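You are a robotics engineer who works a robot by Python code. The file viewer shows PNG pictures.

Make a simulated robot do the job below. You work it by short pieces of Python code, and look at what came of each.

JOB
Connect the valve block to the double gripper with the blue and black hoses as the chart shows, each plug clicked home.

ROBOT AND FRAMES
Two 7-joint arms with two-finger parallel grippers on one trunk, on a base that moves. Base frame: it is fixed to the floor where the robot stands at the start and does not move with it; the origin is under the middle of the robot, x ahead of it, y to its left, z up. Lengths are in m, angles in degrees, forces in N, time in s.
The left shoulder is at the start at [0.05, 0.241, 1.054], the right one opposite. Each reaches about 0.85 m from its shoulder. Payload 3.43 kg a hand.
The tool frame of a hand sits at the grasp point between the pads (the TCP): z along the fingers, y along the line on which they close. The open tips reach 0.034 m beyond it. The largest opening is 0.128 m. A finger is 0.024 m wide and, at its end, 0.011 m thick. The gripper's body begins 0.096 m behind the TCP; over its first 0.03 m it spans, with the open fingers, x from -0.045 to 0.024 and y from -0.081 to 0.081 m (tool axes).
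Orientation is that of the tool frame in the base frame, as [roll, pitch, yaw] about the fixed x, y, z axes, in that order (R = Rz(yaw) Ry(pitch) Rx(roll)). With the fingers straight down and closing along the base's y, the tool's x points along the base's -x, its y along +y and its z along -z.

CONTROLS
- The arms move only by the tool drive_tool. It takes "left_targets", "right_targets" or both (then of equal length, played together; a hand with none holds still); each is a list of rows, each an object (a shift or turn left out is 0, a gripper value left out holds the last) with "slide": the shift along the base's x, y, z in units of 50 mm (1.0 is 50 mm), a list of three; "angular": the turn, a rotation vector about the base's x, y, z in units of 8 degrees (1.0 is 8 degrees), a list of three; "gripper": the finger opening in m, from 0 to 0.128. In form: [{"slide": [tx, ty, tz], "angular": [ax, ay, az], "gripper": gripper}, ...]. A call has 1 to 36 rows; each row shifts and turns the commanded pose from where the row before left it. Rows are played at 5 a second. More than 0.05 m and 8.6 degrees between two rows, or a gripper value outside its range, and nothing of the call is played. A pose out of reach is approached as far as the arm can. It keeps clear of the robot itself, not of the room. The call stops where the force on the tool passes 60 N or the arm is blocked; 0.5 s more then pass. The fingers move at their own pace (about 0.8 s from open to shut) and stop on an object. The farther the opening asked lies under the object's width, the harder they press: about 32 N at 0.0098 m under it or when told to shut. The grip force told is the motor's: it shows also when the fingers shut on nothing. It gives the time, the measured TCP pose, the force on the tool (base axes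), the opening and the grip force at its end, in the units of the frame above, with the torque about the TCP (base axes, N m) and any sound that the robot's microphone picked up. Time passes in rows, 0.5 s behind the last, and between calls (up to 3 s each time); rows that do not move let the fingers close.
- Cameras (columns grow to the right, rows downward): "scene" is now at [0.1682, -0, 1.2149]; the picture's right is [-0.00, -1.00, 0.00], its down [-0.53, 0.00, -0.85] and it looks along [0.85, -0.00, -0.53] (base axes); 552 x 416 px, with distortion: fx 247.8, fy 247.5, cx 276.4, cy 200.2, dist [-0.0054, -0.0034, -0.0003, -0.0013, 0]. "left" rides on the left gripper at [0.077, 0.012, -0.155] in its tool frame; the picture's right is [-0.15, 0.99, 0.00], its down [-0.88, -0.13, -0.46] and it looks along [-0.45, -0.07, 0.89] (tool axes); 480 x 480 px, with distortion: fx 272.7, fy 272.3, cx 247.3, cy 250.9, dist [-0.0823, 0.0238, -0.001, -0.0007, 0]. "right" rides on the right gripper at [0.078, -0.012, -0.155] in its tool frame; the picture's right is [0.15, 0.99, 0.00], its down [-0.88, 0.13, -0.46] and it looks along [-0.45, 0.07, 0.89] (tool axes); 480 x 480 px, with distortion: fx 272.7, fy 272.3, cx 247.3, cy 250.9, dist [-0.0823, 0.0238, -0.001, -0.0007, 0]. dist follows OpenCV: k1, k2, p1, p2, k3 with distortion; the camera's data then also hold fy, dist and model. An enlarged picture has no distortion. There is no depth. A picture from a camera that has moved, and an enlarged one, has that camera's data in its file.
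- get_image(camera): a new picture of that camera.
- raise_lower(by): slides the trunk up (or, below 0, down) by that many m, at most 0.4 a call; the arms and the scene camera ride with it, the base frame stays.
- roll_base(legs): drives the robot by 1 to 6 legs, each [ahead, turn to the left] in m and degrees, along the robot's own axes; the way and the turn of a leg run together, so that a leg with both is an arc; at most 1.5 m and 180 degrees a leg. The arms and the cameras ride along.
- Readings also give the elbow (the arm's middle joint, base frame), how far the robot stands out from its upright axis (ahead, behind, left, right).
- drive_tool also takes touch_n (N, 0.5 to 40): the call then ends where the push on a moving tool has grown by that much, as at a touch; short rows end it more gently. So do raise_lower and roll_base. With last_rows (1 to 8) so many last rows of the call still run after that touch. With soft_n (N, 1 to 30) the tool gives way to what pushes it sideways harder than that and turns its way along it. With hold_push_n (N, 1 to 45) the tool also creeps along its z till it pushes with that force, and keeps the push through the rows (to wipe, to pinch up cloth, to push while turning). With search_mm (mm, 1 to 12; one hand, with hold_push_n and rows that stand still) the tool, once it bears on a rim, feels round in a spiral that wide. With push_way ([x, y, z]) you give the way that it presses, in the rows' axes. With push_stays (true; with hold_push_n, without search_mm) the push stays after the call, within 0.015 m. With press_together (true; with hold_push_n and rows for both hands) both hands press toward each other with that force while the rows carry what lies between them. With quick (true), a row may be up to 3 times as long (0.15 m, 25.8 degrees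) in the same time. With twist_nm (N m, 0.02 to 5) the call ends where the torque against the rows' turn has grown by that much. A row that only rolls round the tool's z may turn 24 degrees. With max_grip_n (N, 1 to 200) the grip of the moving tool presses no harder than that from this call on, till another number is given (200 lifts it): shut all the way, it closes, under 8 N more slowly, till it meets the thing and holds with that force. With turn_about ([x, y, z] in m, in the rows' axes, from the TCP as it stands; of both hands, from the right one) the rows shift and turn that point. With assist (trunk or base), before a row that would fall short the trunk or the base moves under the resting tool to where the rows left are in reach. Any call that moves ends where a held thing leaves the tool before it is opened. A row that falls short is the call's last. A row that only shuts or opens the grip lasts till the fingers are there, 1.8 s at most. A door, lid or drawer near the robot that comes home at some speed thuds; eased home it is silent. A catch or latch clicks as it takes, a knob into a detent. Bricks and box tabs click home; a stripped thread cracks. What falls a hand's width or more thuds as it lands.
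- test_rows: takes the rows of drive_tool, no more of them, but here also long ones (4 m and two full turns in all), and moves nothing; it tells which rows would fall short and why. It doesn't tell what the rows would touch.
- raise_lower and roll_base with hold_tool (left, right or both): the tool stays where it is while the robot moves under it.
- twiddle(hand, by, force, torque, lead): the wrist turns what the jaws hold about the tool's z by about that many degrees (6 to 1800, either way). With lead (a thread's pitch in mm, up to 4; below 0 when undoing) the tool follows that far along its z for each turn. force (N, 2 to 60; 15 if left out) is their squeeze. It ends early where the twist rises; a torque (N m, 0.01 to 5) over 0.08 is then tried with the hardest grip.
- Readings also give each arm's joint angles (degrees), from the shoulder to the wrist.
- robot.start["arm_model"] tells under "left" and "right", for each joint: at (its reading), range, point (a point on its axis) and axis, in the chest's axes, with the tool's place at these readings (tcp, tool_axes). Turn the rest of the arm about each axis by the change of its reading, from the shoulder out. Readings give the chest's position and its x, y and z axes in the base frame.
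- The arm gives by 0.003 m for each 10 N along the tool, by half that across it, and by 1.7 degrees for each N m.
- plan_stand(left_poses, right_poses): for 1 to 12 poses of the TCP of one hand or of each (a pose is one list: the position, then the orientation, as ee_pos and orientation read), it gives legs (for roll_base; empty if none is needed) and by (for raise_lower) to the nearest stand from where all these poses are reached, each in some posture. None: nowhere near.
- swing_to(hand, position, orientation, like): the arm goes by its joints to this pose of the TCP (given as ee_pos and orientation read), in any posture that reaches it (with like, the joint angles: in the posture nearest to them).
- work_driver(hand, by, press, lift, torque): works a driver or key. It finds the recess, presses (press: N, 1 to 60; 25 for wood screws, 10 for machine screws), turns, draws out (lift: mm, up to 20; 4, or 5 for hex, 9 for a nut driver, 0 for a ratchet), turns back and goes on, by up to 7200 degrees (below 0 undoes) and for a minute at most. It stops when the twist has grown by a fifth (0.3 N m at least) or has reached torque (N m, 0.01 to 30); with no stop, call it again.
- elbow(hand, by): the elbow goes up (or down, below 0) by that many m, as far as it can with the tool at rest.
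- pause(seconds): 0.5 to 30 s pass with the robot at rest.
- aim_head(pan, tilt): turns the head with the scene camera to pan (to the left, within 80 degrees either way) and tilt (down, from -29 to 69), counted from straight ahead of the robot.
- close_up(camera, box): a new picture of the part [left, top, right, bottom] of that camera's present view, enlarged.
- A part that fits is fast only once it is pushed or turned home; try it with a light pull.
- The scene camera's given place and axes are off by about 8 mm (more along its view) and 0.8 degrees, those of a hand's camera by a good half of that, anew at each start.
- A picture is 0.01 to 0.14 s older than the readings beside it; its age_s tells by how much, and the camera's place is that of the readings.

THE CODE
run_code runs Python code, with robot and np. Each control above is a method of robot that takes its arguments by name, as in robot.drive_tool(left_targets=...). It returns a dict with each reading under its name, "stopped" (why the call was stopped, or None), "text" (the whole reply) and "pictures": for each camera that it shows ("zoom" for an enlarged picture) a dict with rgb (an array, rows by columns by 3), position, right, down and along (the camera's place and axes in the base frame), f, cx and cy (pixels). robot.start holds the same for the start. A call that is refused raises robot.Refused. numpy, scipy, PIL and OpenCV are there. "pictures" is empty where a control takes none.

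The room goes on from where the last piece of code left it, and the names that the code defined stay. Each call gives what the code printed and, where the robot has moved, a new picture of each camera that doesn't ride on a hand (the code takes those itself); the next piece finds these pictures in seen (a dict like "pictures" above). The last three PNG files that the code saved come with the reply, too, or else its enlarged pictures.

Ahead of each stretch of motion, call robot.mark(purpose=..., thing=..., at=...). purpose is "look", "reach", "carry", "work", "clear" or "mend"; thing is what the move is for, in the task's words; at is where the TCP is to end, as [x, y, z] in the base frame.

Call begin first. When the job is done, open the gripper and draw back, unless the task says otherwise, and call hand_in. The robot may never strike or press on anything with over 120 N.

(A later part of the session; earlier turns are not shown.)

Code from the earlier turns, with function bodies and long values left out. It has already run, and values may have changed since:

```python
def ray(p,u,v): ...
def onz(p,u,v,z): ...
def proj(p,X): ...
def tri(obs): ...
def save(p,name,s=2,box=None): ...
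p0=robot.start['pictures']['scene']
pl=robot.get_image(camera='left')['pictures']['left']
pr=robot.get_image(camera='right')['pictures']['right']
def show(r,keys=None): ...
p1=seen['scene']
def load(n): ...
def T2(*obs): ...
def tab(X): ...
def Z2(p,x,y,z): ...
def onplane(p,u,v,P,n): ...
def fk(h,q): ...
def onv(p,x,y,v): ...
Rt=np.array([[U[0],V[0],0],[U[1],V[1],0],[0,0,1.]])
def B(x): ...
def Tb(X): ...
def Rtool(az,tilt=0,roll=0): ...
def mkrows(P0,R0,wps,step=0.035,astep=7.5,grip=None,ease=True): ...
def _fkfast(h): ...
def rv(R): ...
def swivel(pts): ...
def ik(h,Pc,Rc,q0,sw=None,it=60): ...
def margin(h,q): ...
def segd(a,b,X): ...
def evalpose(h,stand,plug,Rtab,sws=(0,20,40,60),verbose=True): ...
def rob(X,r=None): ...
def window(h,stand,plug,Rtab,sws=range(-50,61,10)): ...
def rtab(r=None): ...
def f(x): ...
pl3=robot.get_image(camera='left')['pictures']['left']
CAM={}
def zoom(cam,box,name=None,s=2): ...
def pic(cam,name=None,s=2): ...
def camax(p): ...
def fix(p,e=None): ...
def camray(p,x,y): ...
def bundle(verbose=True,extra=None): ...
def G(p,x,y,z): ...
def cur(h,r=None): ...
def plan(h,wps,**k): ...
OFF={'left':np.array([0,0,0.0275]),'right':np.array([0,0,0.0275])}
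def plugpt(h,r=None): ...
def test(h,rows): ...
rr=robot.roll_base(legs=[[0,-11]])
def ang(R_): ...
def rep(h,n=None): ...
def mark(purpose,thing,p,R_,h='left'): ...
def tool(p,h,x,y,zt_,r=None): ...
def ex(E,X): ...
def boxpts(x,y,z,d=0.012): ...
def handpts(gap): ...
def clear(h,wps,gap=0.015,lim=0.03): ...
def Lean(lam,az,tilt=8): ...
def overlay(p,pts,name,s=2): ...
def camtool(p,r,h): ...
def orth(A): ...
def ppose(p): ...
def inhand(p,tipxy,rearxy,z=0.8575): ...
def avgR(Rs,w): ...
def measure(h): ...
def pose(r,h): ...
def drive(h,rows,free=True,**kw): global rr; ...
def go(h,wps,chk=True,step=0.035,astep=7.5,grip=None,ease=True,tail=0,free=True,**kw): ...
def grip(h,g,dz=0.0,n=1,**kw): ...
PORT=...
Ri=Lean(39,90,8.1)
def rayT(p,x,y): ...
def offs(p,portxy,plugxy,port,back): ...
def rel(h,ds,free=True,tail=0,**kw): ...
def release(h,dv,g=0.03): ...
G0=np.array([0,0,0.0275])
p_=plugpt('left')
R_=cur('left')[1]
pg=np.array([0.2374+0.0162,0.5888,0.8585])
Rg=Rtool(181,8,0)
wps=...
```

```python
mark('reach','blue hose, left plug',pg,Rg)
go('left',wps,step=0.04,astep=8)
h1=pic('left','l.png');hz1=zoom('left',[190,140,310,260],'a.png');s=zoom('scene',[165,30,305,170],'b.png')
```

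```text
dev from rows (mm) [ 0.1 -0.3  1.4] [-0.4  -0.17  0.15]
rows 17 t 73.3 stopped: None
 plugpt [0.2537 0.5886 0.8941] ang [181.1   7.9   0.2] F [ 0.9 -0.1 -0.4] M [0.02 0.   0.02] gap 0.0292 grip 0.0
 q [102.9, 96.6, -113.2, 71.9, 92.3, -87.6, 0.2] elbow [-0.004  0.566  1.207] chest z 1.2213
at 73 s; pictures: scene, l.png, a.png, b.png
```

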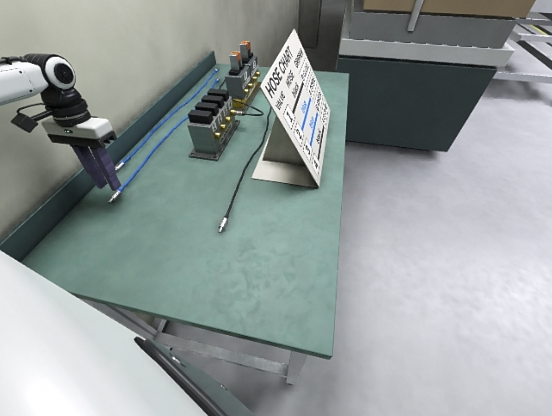

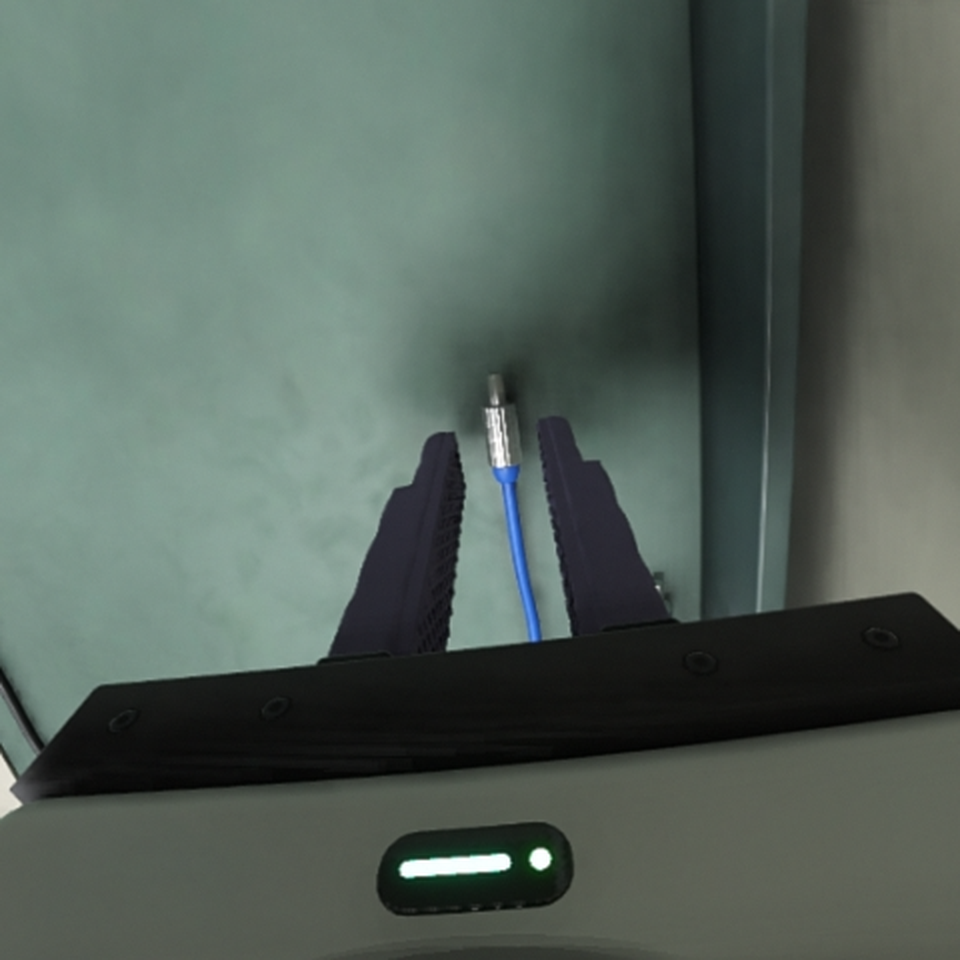

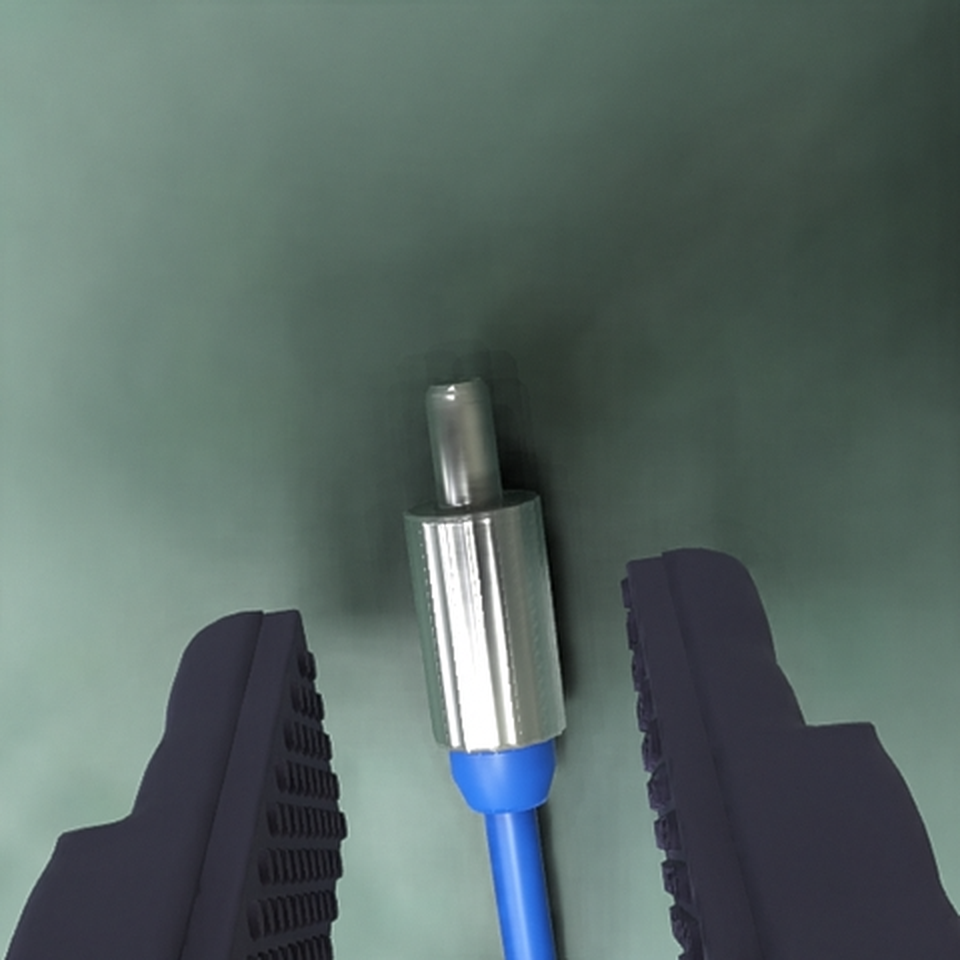

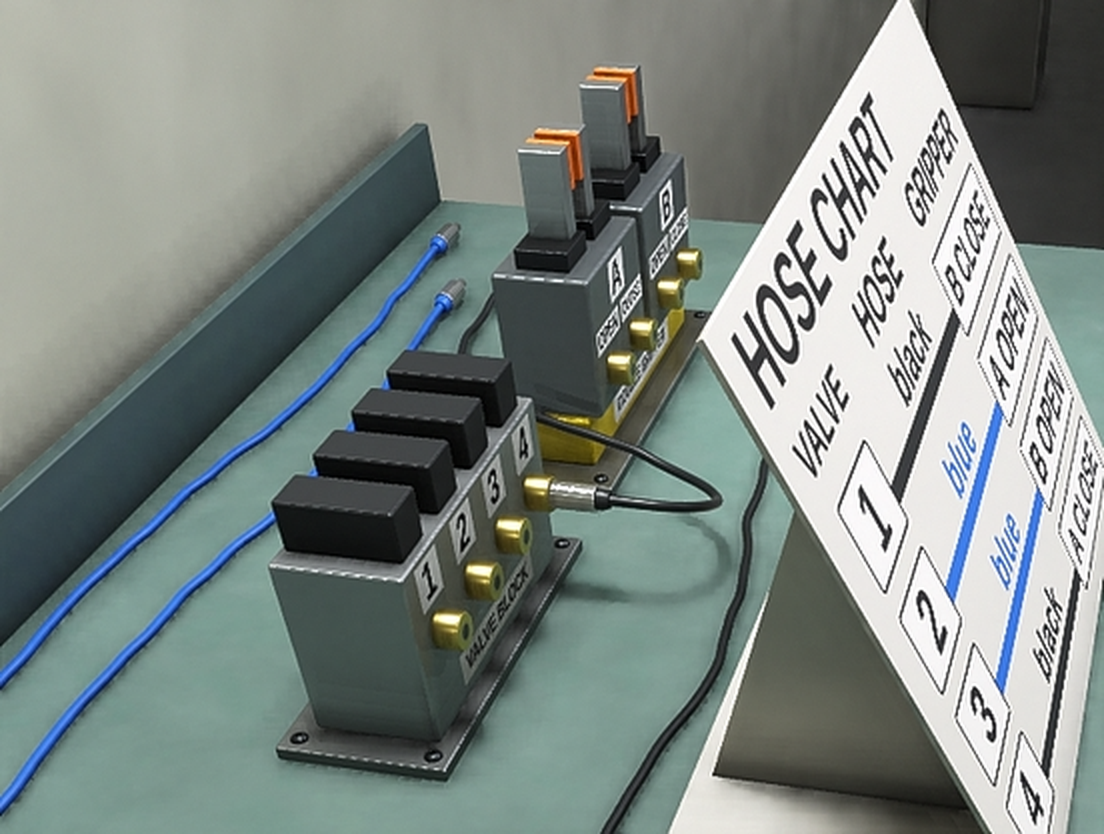

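```python
def seeT(p,x,y,z):
    """table point under a hand-camera pixel, carried over to the filtered tool pose"""
    h=CAM[id(p)];P,Rm=ppose(p);o,d=ray(fix(p),x/2-.25,y/2-.25);o=Rm.T@(o-P);d=Rm.T@d
    Pe,Re=cur(h);o=Pe+Re@o;d=Re@d;return o+d*(z-o[2])/d[2]
def plugat(p,front,rear,back=0.0162):
    a=seeT(p,*front,0.8575);b=seeT(p,*rear,0.8575);d=(a-b)/np.linalg.norm(a-b)
    print('front',a,'len',np.linalg.norm(a-b).round(4),'az',np.degrees(np.arctan2(d[1],d[0]))%360)
    return a-back*d,np.degrees(np.arctan2(d[1],d[0]))%360
pg,az=plugat(hz1,(472,503),(501,735));Rg=Rtool(az,8,0)
def takeplug(h,pg,Rg,z=0.8583):
    pg=np.array([pg[0],pg[1],z])
    rows=plan(h,[(pg+[0,0,0.005],Rg)],step=0.015,ease=False)
    drive(h,rows+[dict(slide=[0,0,0])])
    go(h,[(pg+[0,0,-0.003],Rg)],step=0.0016,ease=False,touch_n=2.5,chk=False,free=False)
takeplug('left',pg,Rg)
h2=zoom('left',[190,160,310,280],'a.png')
```

```text
front [0.2386 0.5896 0.8575] len 0.026 az 179.79090199780805
 dev from rows (mm) [ 0.4 -0.3 -1. ] [-0.1   0.11  0.5 ]
rows 4 t 74.4 stopped: None
 plugpt [0.255  0.5894 0.8628] ang [180.   8.   0.] F [-0.2  0.1 -0.5] M [0.01 0.02 0.02] gap 0.0292 grip 0.1
 q [99.2, 94.3, -117.4, 69.6, 95.8, -80.8, -1.3] elbow [0.006 0.562 1.211] chest z 1.2212
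rows 5 t 75.9 stopped: stopped in row 5 (left hand): the force on the tool changed by as much as was asked; the commanded pose now lies on the row's line, as far along as the tool got
 plugpt [0.254  0.5896 0.8578] ang [179.8   8.    0.1] F [-0.8 -0.8  0.4] M [ 0.03 -0.01  0.03] gap 0.0292 grip 0.0
 q [98.6, 94.2, -117.8, 69.6, 96.1, -79.8, -1.8] elbow [0.007 0.561 1.212] chest z 1.2212
at 76 s; pictures: scene, a.png
```

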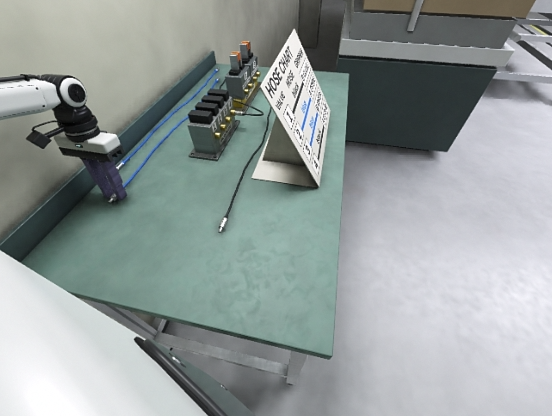

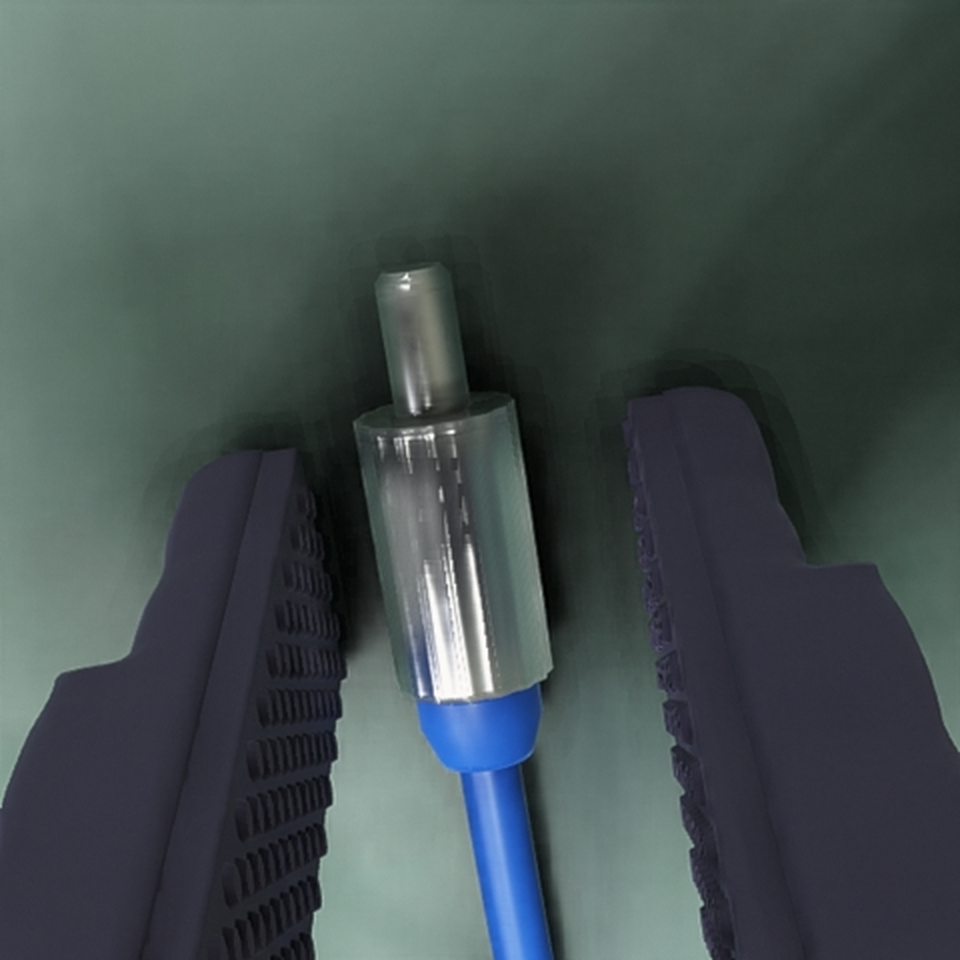

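```python
grip('left',0.0,dz=0.0004,n=4,free=False)
h3=zoom('left',[190,160,310,280],'a.png')
p_=plugpt('left')
mark('carry','blue hose, left plug',PORT['p3']-[0,0.034,0],Lean(29,90))
wps=[(p_+[0.005,0,0.03],Rg),((0.42,0.53,1.02),Lean(14,172)),((0.565,0.465,1.025),Lean(36,160)),((0.615,0.40,1.025),Lean(44,140)),((0.615,0.33,1.0),Lean(39,112)),((0.587,0.328,0.955),Lean(30,93))]
clear('left',wps)
if go('left',wps,step=0.033,astep=7):
    h5=pic('left','l.png');h6=zoom('left',[190,160,310,280],'b.png');s=zoom('scene',[170,20,330,180],'c.png')
```

```text
rows 5 t 77.4 stopped: None
 plugpt [0.254  0.5896 0.8579] ang [179.8   8.    0.1] F [-0.2  0.8  0.3] M [-0.04  0.    0.01] gap 0.0134 grip 31.7
 q [98.6, 94.2, -117.8, 69.6, 96.1, -79.9, -1.8] elbow [0.007 0.561 1.212] chest z 1.2212
 > left_mean force [0.08, 0.05, -0.01]
 > right_mean force [-0.03, -0.02, -0.04]
clear {('finger', 'sol'): (0.024, 0.74), ('body', 'chart'): (0.024, 0.88)}
 dev from rows (mm) [ 0.2 -0.1 -0.1] [-0.09 -0.08 -0.  ]
rows 24 t 82.7 stopped: None
 plugpt [0.5871 0.3279 0.955 ] ang [ 93.5   6.2 -30. ] F [ 0.1 -0.  -0.1] M [0.09 0.03 0.03] gap 0.0134 grip 32.0
 q [95.0, 47.4, -110.6, 47.4, 82.3, -56.8, -54.6] elbow [0.176 0.386 1.23 ] chest z 1.2156
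at 83 s; pictures: scene, l.png, b.png, c.png
```

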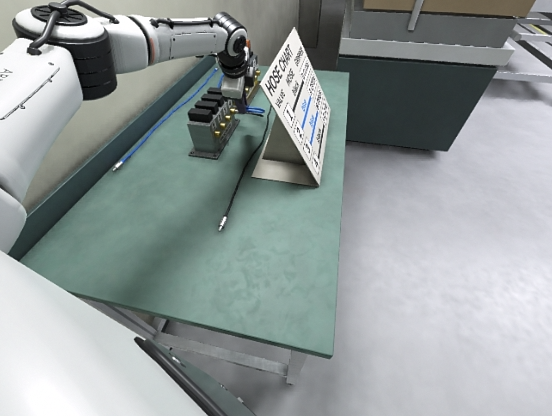

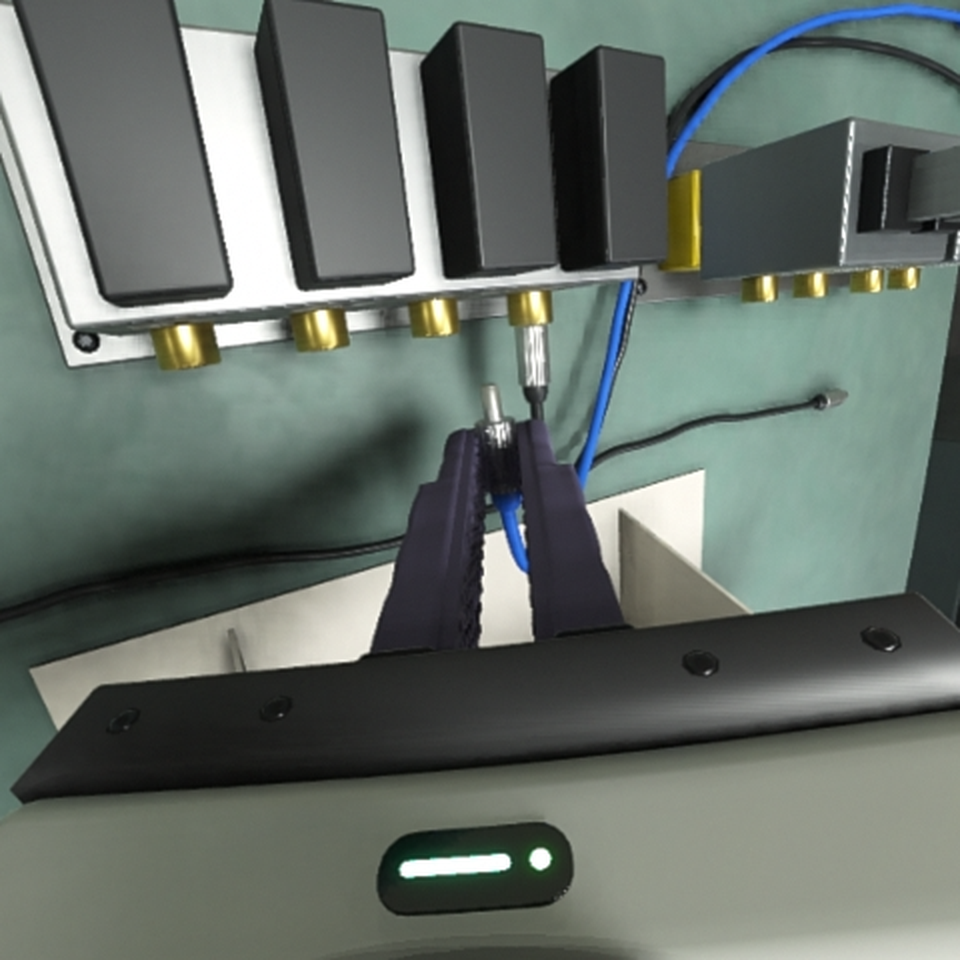

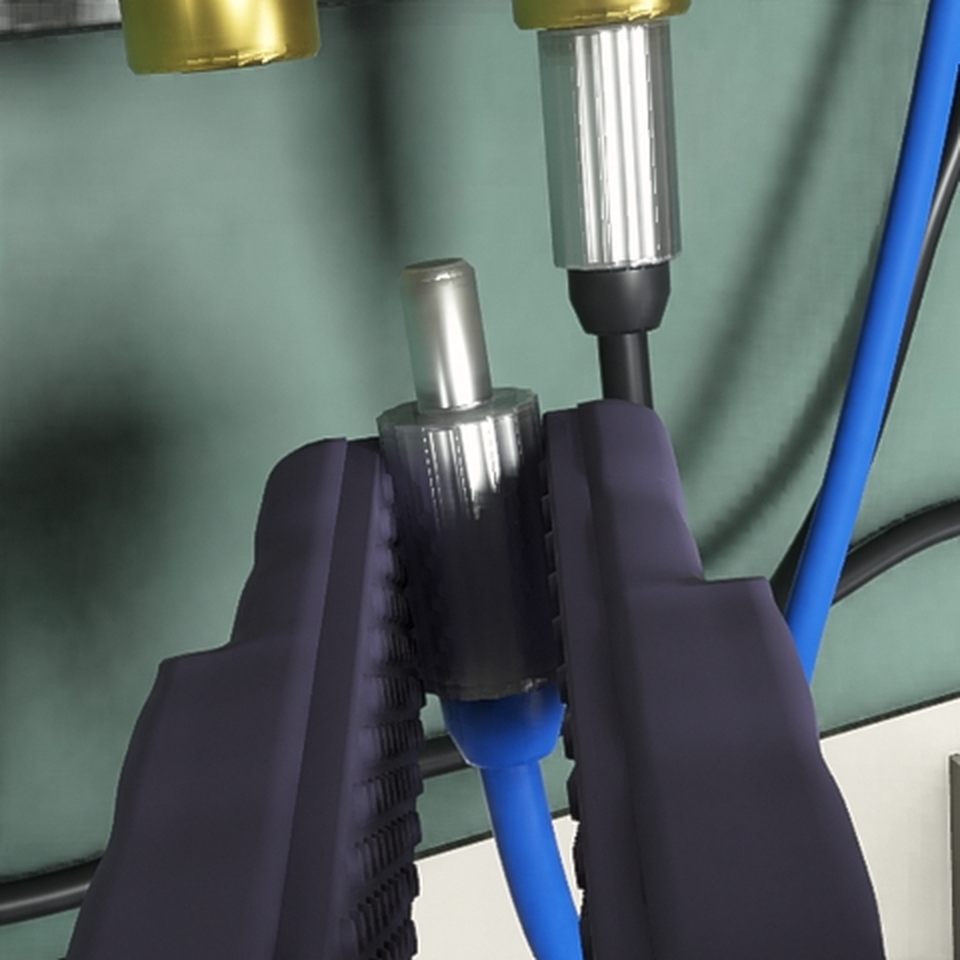

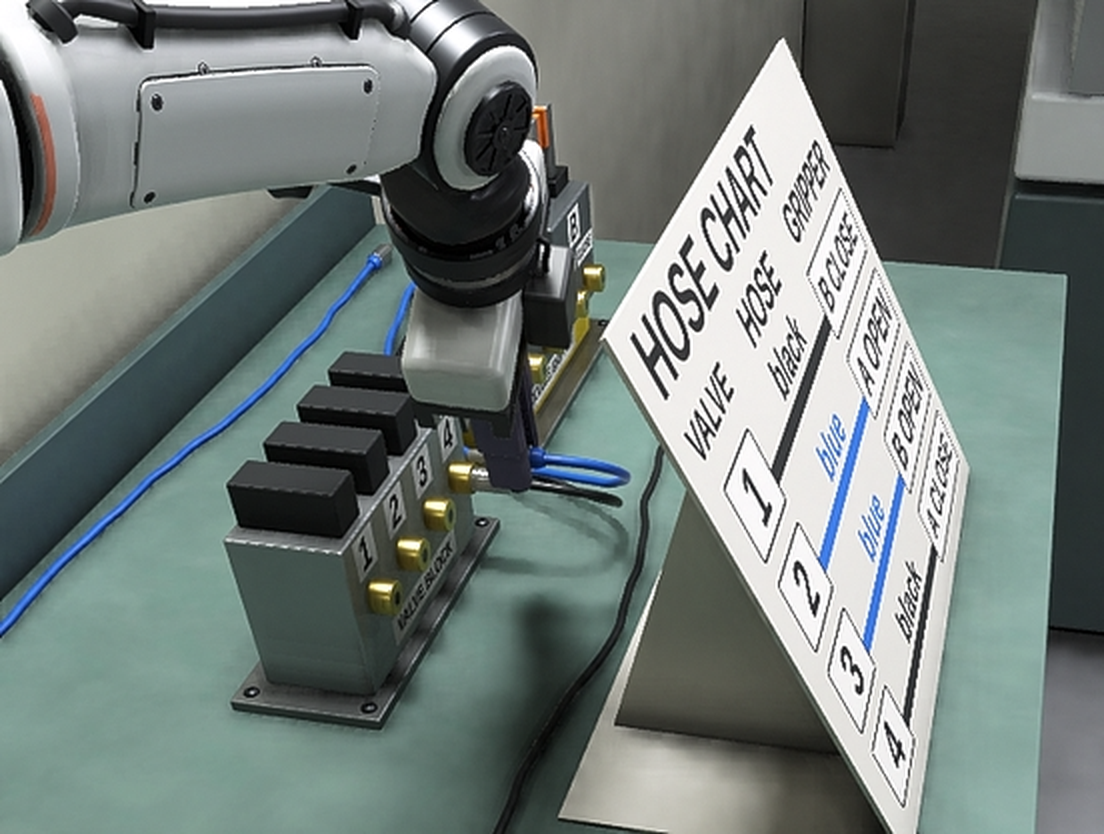

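```python
OFF['left']=np.array([0.0281,0.0003,0.0322]);Ri=Lean(29,90,8.1);BIAS=np.array([0.0005,0,0.001])
T_=PORT['p3']+BIAS
go('left',[(T_+[0,-0.012,0.012],Ri),(T_-[0,0.006,0],Ri)],step=0.018,tail=1)
h7=zoom('left',[200,150,300,250],'a.png')
def szoom(X,w=50,name='b.png'):
    s=pic('scene');u,v=proj(fix(s),B(X))[0];return zoom('scene',[u-w/2,v-w/2,u+w/2,v+w/2],name)
sz7=szoom(PORT['p3']-[0,0.02,0],40)
```

```text
dev from rows (mm) [0.3 0.6 0.5] [-0.08  0.26 -0.05]
rows 5 t 83.8 stopped: None
 plugpt [0.5856 0.3686 0.9126] ang [ 90.    8.1 -28.9] F [ 0.3  0.7 -0.3] M [0.02 0.   0.01] gap 0.0134 grip 31.9
 q [88.5, 46.2, -109.1, 42.6, 83.6, -52.4, -60.1] elbow [0.177 0.376 1.212] chest z 1.2231
at 84 s; pictures: scene, a.png, b.png
```

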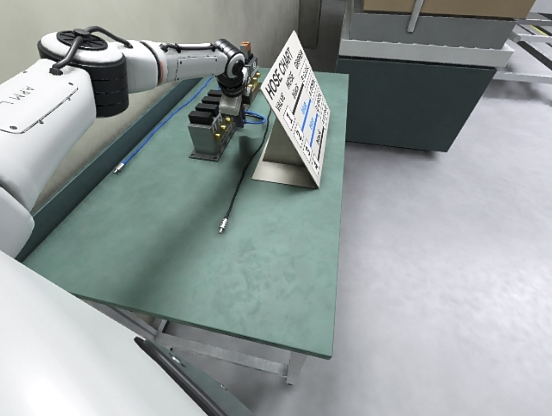

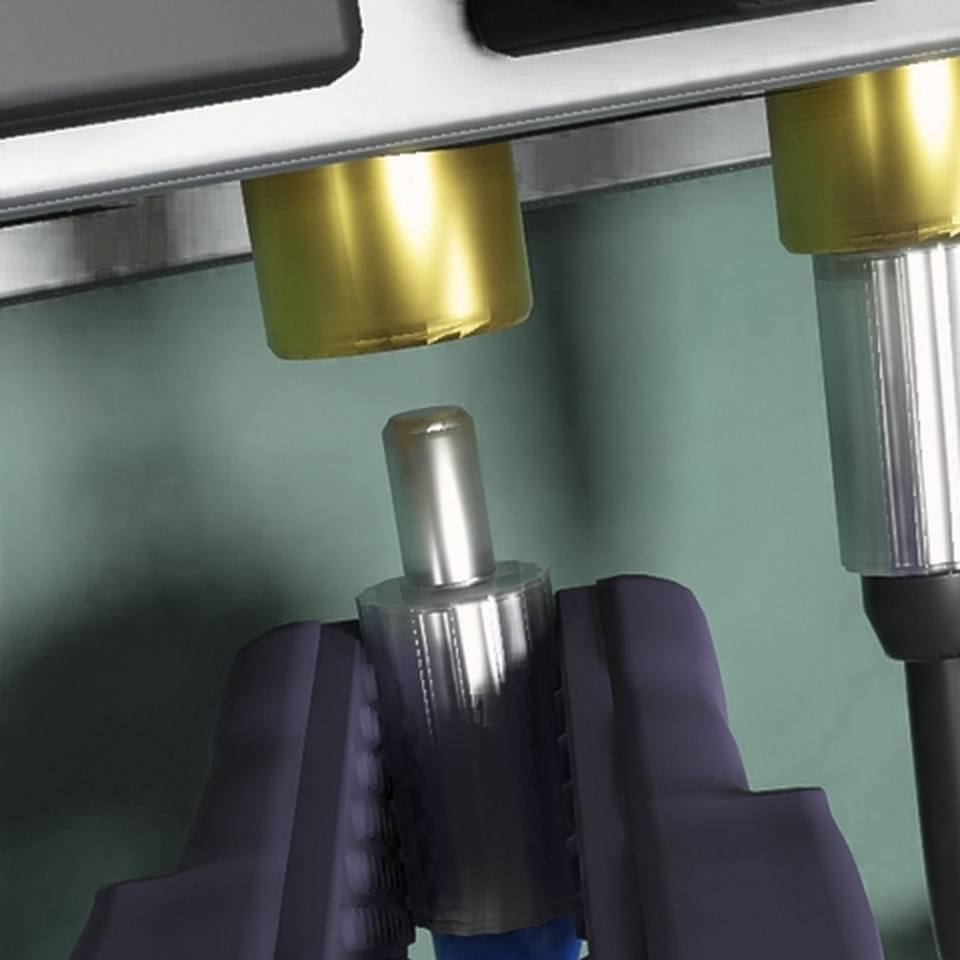

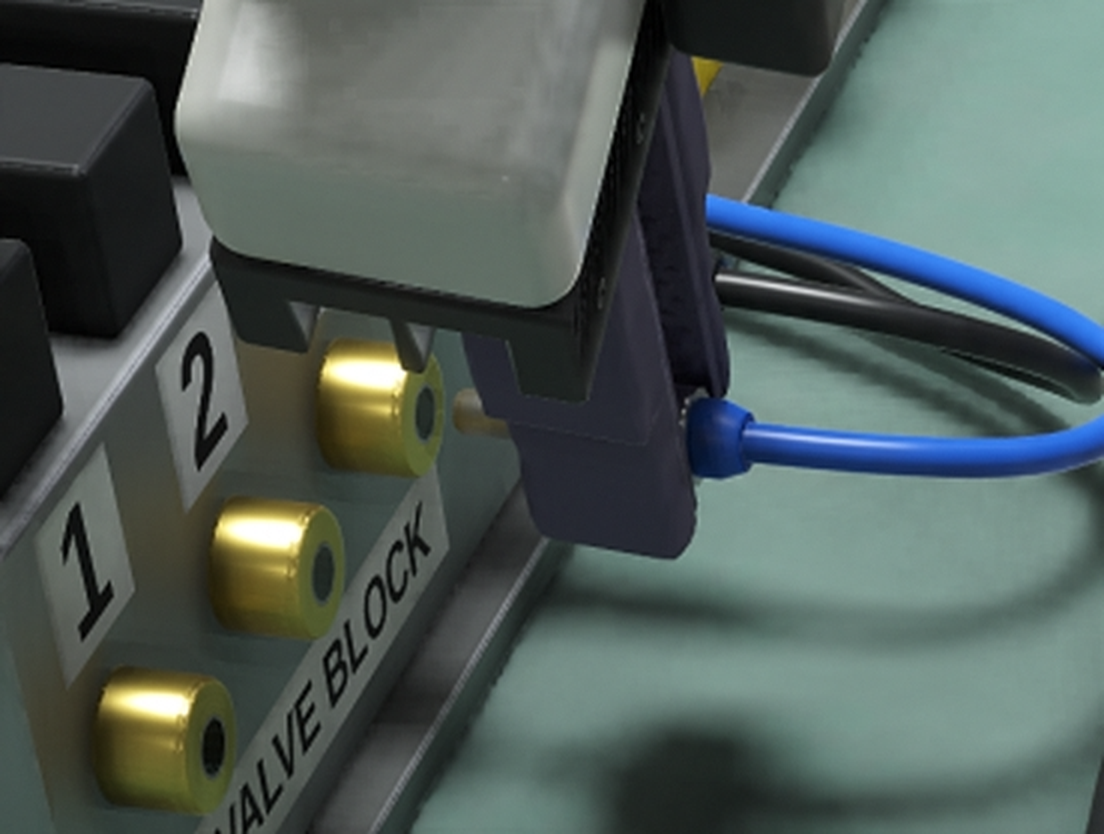

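```python
a=offs(h7,(400.5,327),(428,417),PORT['p3'],0.006);b=offs(sz7,(424,413),(461,412),PORT['p3'],0.006)
def corr(a,b,prior=0.0012,sa=0.00025,sb=0.0003):
    A=np.array([a[0]/sa,b[0]/sb,[1/prior,0],[0,1/prior]]);y=np.array([a[1]/sa,b[1]/sb,0,0]);x=np.linalg.lstsq(A,y,rcond=None)[0]
    print(a,b,'offset du,dz',x);return -x
c=corr(a,b)
def insert(h,c,gap,extra=0.018):
    tot=gap+0.0127+extra;n=int(np.ceil((tot-0.002)/0.003))
    rel(h,[(c[0],0.002,c[1])]+[(0,(tot-0.002)/n,0)]*n,free=False,touch_n=22)
mark('work','blue hose, left plug into valve port 3',PORT['p3']+[0,0.0127,0],Ri)
insert('left',c,-a[2])
h8=zoom('left',[200,150,300,250],'a.png');sz8=szoom(PORT['p3']-[0,0.02,0],40)
```

```text
(array([0.9023, 0.4312]), 0.0010119848260658948, np.float64(-0.006810267249599156)) (array([0.534 , 0.8455]), 0.0007577621511728614, np.float64(-0.0060251865754291645)) offset du,dz [0.0009 0.0003]
rows 13 t 86.7 stopped: None
 plugpt [0.5856 0.3875 0.9126] ang [ 89.5   6.5 -28.7] F [ -0.4 -19.3  -1.9] M [-0.41  0.03 -0.11] gap 0.0134 grip 32.1
 q [87.7, 49.4, -106.9, 42.8, 85.4, -51.3, -64.9] elbow [0.174 0.394 1.208] chest z 1.2249
 > heard snap
at 87 s; pictures: scene, a.png, b.png
```

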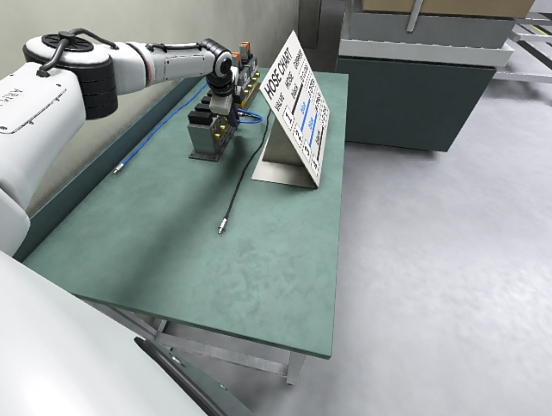

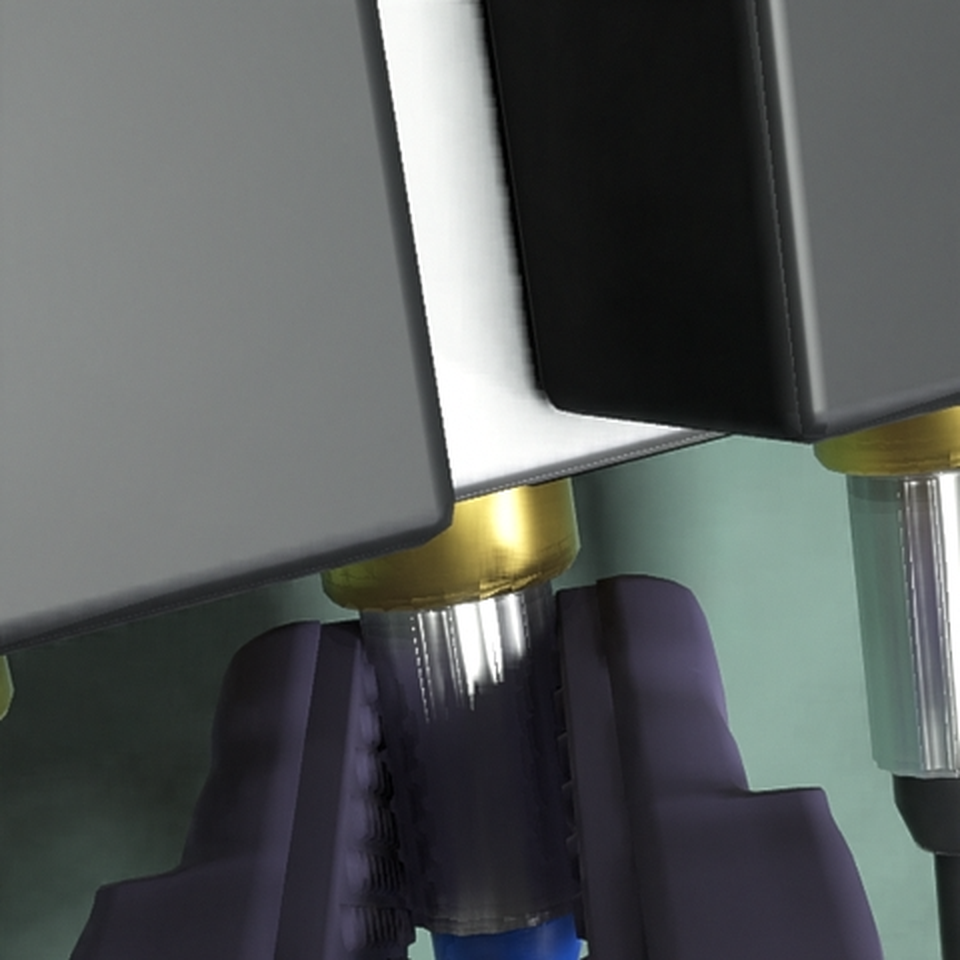

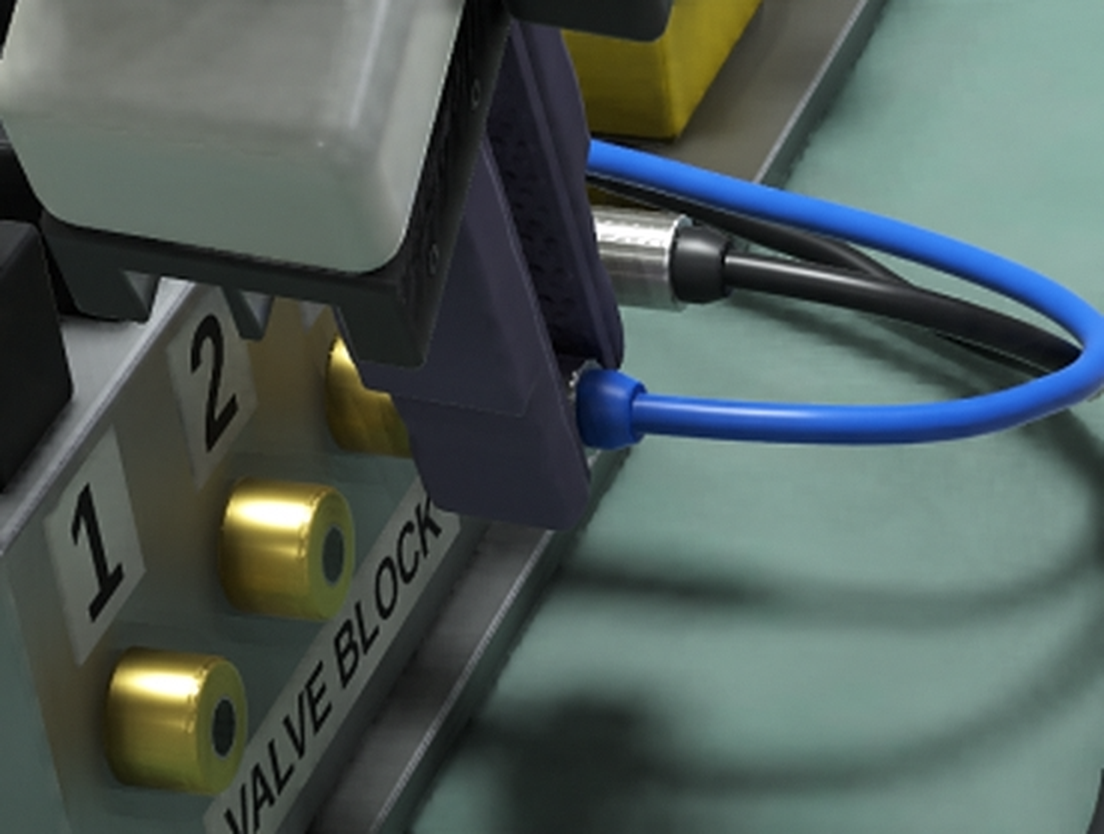

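```python
def pulltest(h,back):
    rel(h,[(0,-(back-0.009)/3,0)]*3+[(0,-0.003,0)]*3,free=False,tail=2)
    F=Rt.T@np.array(rr[h+'_mean force']);print('pull force',F.round(1));return F
F=pulltest('left',0.027)
h8=zoom('left',[200,150,300,250],'a.png')
def line_vz(obs):
    A=[];y=[]
    for p,x,yy in obs:
        o,d=rayT(p,x,yy);n=np.array([d[2],-d[1]]);n/=np.linalg.norm(n);A.append(n);y.append(n@o[1:])
    x=np.linalg.lstsq(np.array(A),np.array(y),rcond=None)[0];return x,np.array(A)@x-y
print('baseboard top',line_vz([(pl3,734,30),(pl,950,10),(pl,715,410),(p0,203*.8,1038*.8),(p0,495*.8,757*.8),(p1,600*.8,625*.8),(p1,1370*.8,592*.8),(pr,958,320)]))
print('baseboard foot',line_vz([(pl3,703,30),(pl,912,2),(p0,275*.8,1040*.8),(p1,600*.8,668*.8),(pr,958,287)]))
P,Rm=ppose(h1)
for x,y in [(100,686),(918,593),(12,790),(20,803)]: print(Rm.T@(onplane(fix(h1),x/2-.25,y/2-.25,P+Rm[:,0]*0.024,Rm[:,0])-P))
P,Rm=ppose(pl)
for n,(x,y) in dict(railL=(78,265),railR=(483,255),whiteL=(43,172),whiteR=(470,160),whiteLb=(75,255),holderL=(80,320),holderR=(530,315)).items():
    print(n,Rm.T@(onplane(fix(p0),x/2.5,y/2.5,P+Rm[:,0]*(0.024 if 'holder' not in n else 0.012),Rm[:,0])-P))
```

```text
rows 8 t 88.4 stopped: None
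 plugpt [0.5858 0.3869 0.9126] ang [ 89.9   8.8 -28.9] F [ 5.1  8.1 -0.3] M [ 0.21 -0.14  0.02] gap 0.0134 grip 32.5
 q [87.9, 48.0, -107.7, 43.1, 82.0, -52.4, -60.7] elbow [0.175 0.39  1.209] chest z 1.2253
 > left_mean force [8.6, 4.53, -0.9]
 > right_mean force [-0.15, 0.36, 0.12]
pull force [ 5.   8.4 -0.9]
baseboard top (array([0.6984, 0.1301]), array([ 0.0039, -0.0002,  0.0105,  0.001 , -0.0104,  0.0033,  0.0099,
       -0.0174]))
baseboard foot (array([ 0.6944, -0.0009]), array([-0.0028, -0.001 , -0.0011, -0.0068,  0.0114]))
[ 0.024 -0.061 -0.098]
[ 0.024   0.0628 -0.0984]
[ 0.024  -0.0611 -0.1162]
[ 0.024  -0.0582 -0.1182]
railL [ 0.024   0.0596 -0.1137]
railR [ 0.024  -0.0698 -0.115 ]
whiteL [ 0.024   0.056  -0.1401]
whiteR [ 0.024  -0.071  -0.1412]
whiteLb [ 0.024   0.0589 -0.1167]
holderL [ 0.012   0.0804 -0.0929]
holderR [ 0.012  -0.0785 -0.0927]
at 88 s; pictures: scene, a.png
```

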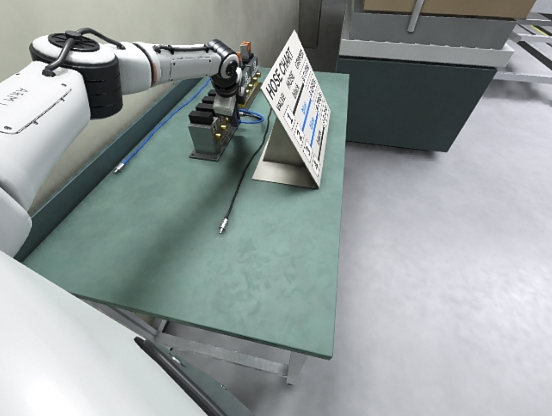

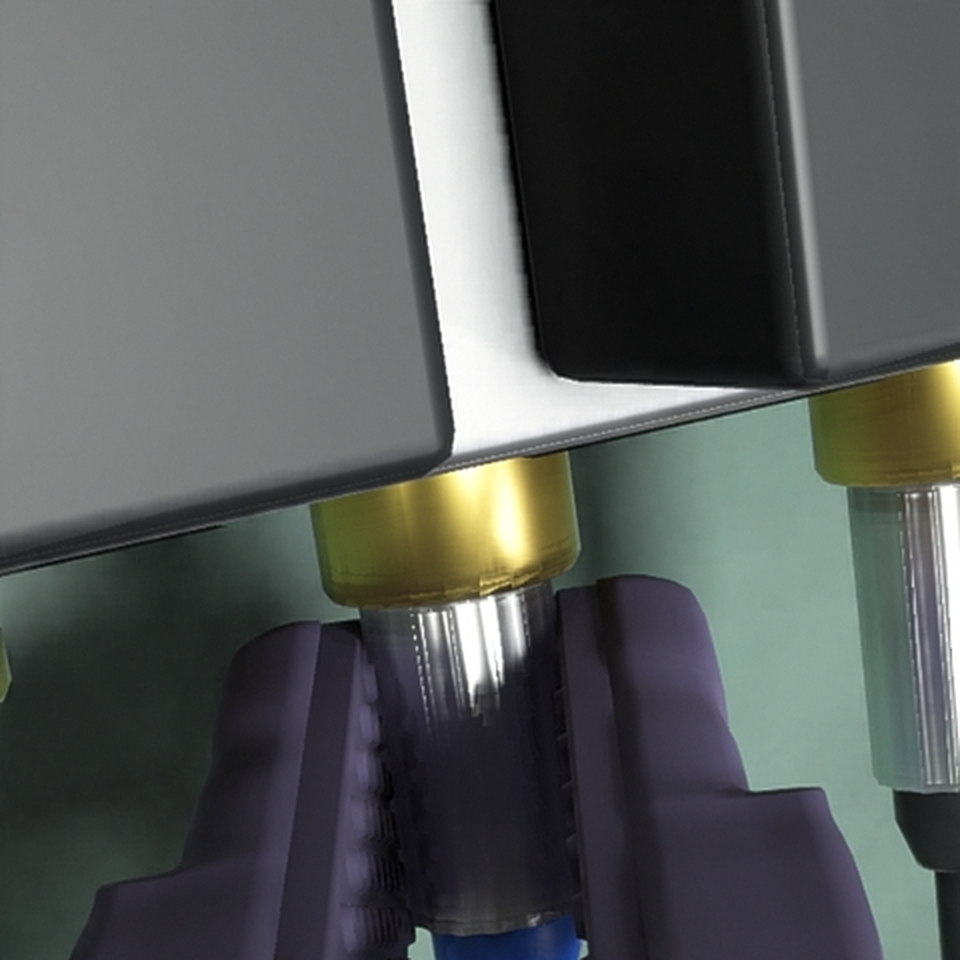

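```python
mark('clear','blue hose, left plug',PORT['p3']+[0,0.0127,0]-0.05*Ri[:,2],Ri)
release('left',0.009,g=0.0235)
OFF['left']=G0.copy();p_=plugpt('left');R_=cur('left')[1]
Rg=Rtool(178.5,0,-12);pg=np.array([0.3451+0.0158,0.6525,0.8605])
wps=[(p_-0.035*R_[:,2]+[0,-0.003,0],R_),((0.51,0.35,1.025),Lean(20,105)),((0.40,0.50,1.02),Rtool(150,0,-12)),(pg-0.09*Rg[:,2],Rg),(pg-0.028*Rg[:,2],Rg)]
clear('left',wps,0.0235)
mark('reach','second blue hose, left plug',pg,Rg)
if go('left',wps,step=0.04,astep=8,tail=1):
    h1=pic('left','l.png');hz1=zoom('left',[200,150,330,280],'a.png');s=szoom(pg+[0,0,0.05],90)
```

```text
rows 3 t 89.5 stopped: None
 plugpt [0.5845 0.389  0.9116] ang [ 89.8   8.  -28.9] F [-0.6  0.1  0.9] M [-0.    0.02  0.02] gap 0.0237 grip 0.0
 q [87.7, 48.9, -107.2, 43.8, 82.4, -52.0, -61.6] elbow [0.174 0.391 1.209] chest z 1.2238
 > left_mean force [2.09, -0.64, -0.39]
 > right_mean force [0.26, -0.08, -0.2]
clear {('finger', 'valve'): (0.017, 0.02), ('finger', 'sol'): (0.021, 0.02), ('finger', 'wall'): (0.029, 1.0), ('finger', 'splash'): (0.006, 1.0), ('finger', 'boss1'): (0.006, 0.02), ('finger', 'boss2'): (0.003, 0.02), ('finger', 'boss3'): (0.02, 0.02), ('body', 'wall'): (0.009, 1.0)}
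 dev from rows (mm) [-2.1  0.1  1.8] [-0.07  0.19  0.19]
rows 17 t 93.2 stopped: None
 plugpt [0.3589 0.6467 0.8894] ang [178.6   0.2 -11.9] F [ 0.8 -0.8  0.5] M [ 0.01 -0.   -0.03] gap 0.0237 grip 0.0
 q [93.7, 78.9, -116.0, 47.0, 94.0, -72.4, -8.4] elbow [0.078 0.522 1.223] chest z 1.2262
at 93 s; pictures: scene, l.png, a.png, b.png
```

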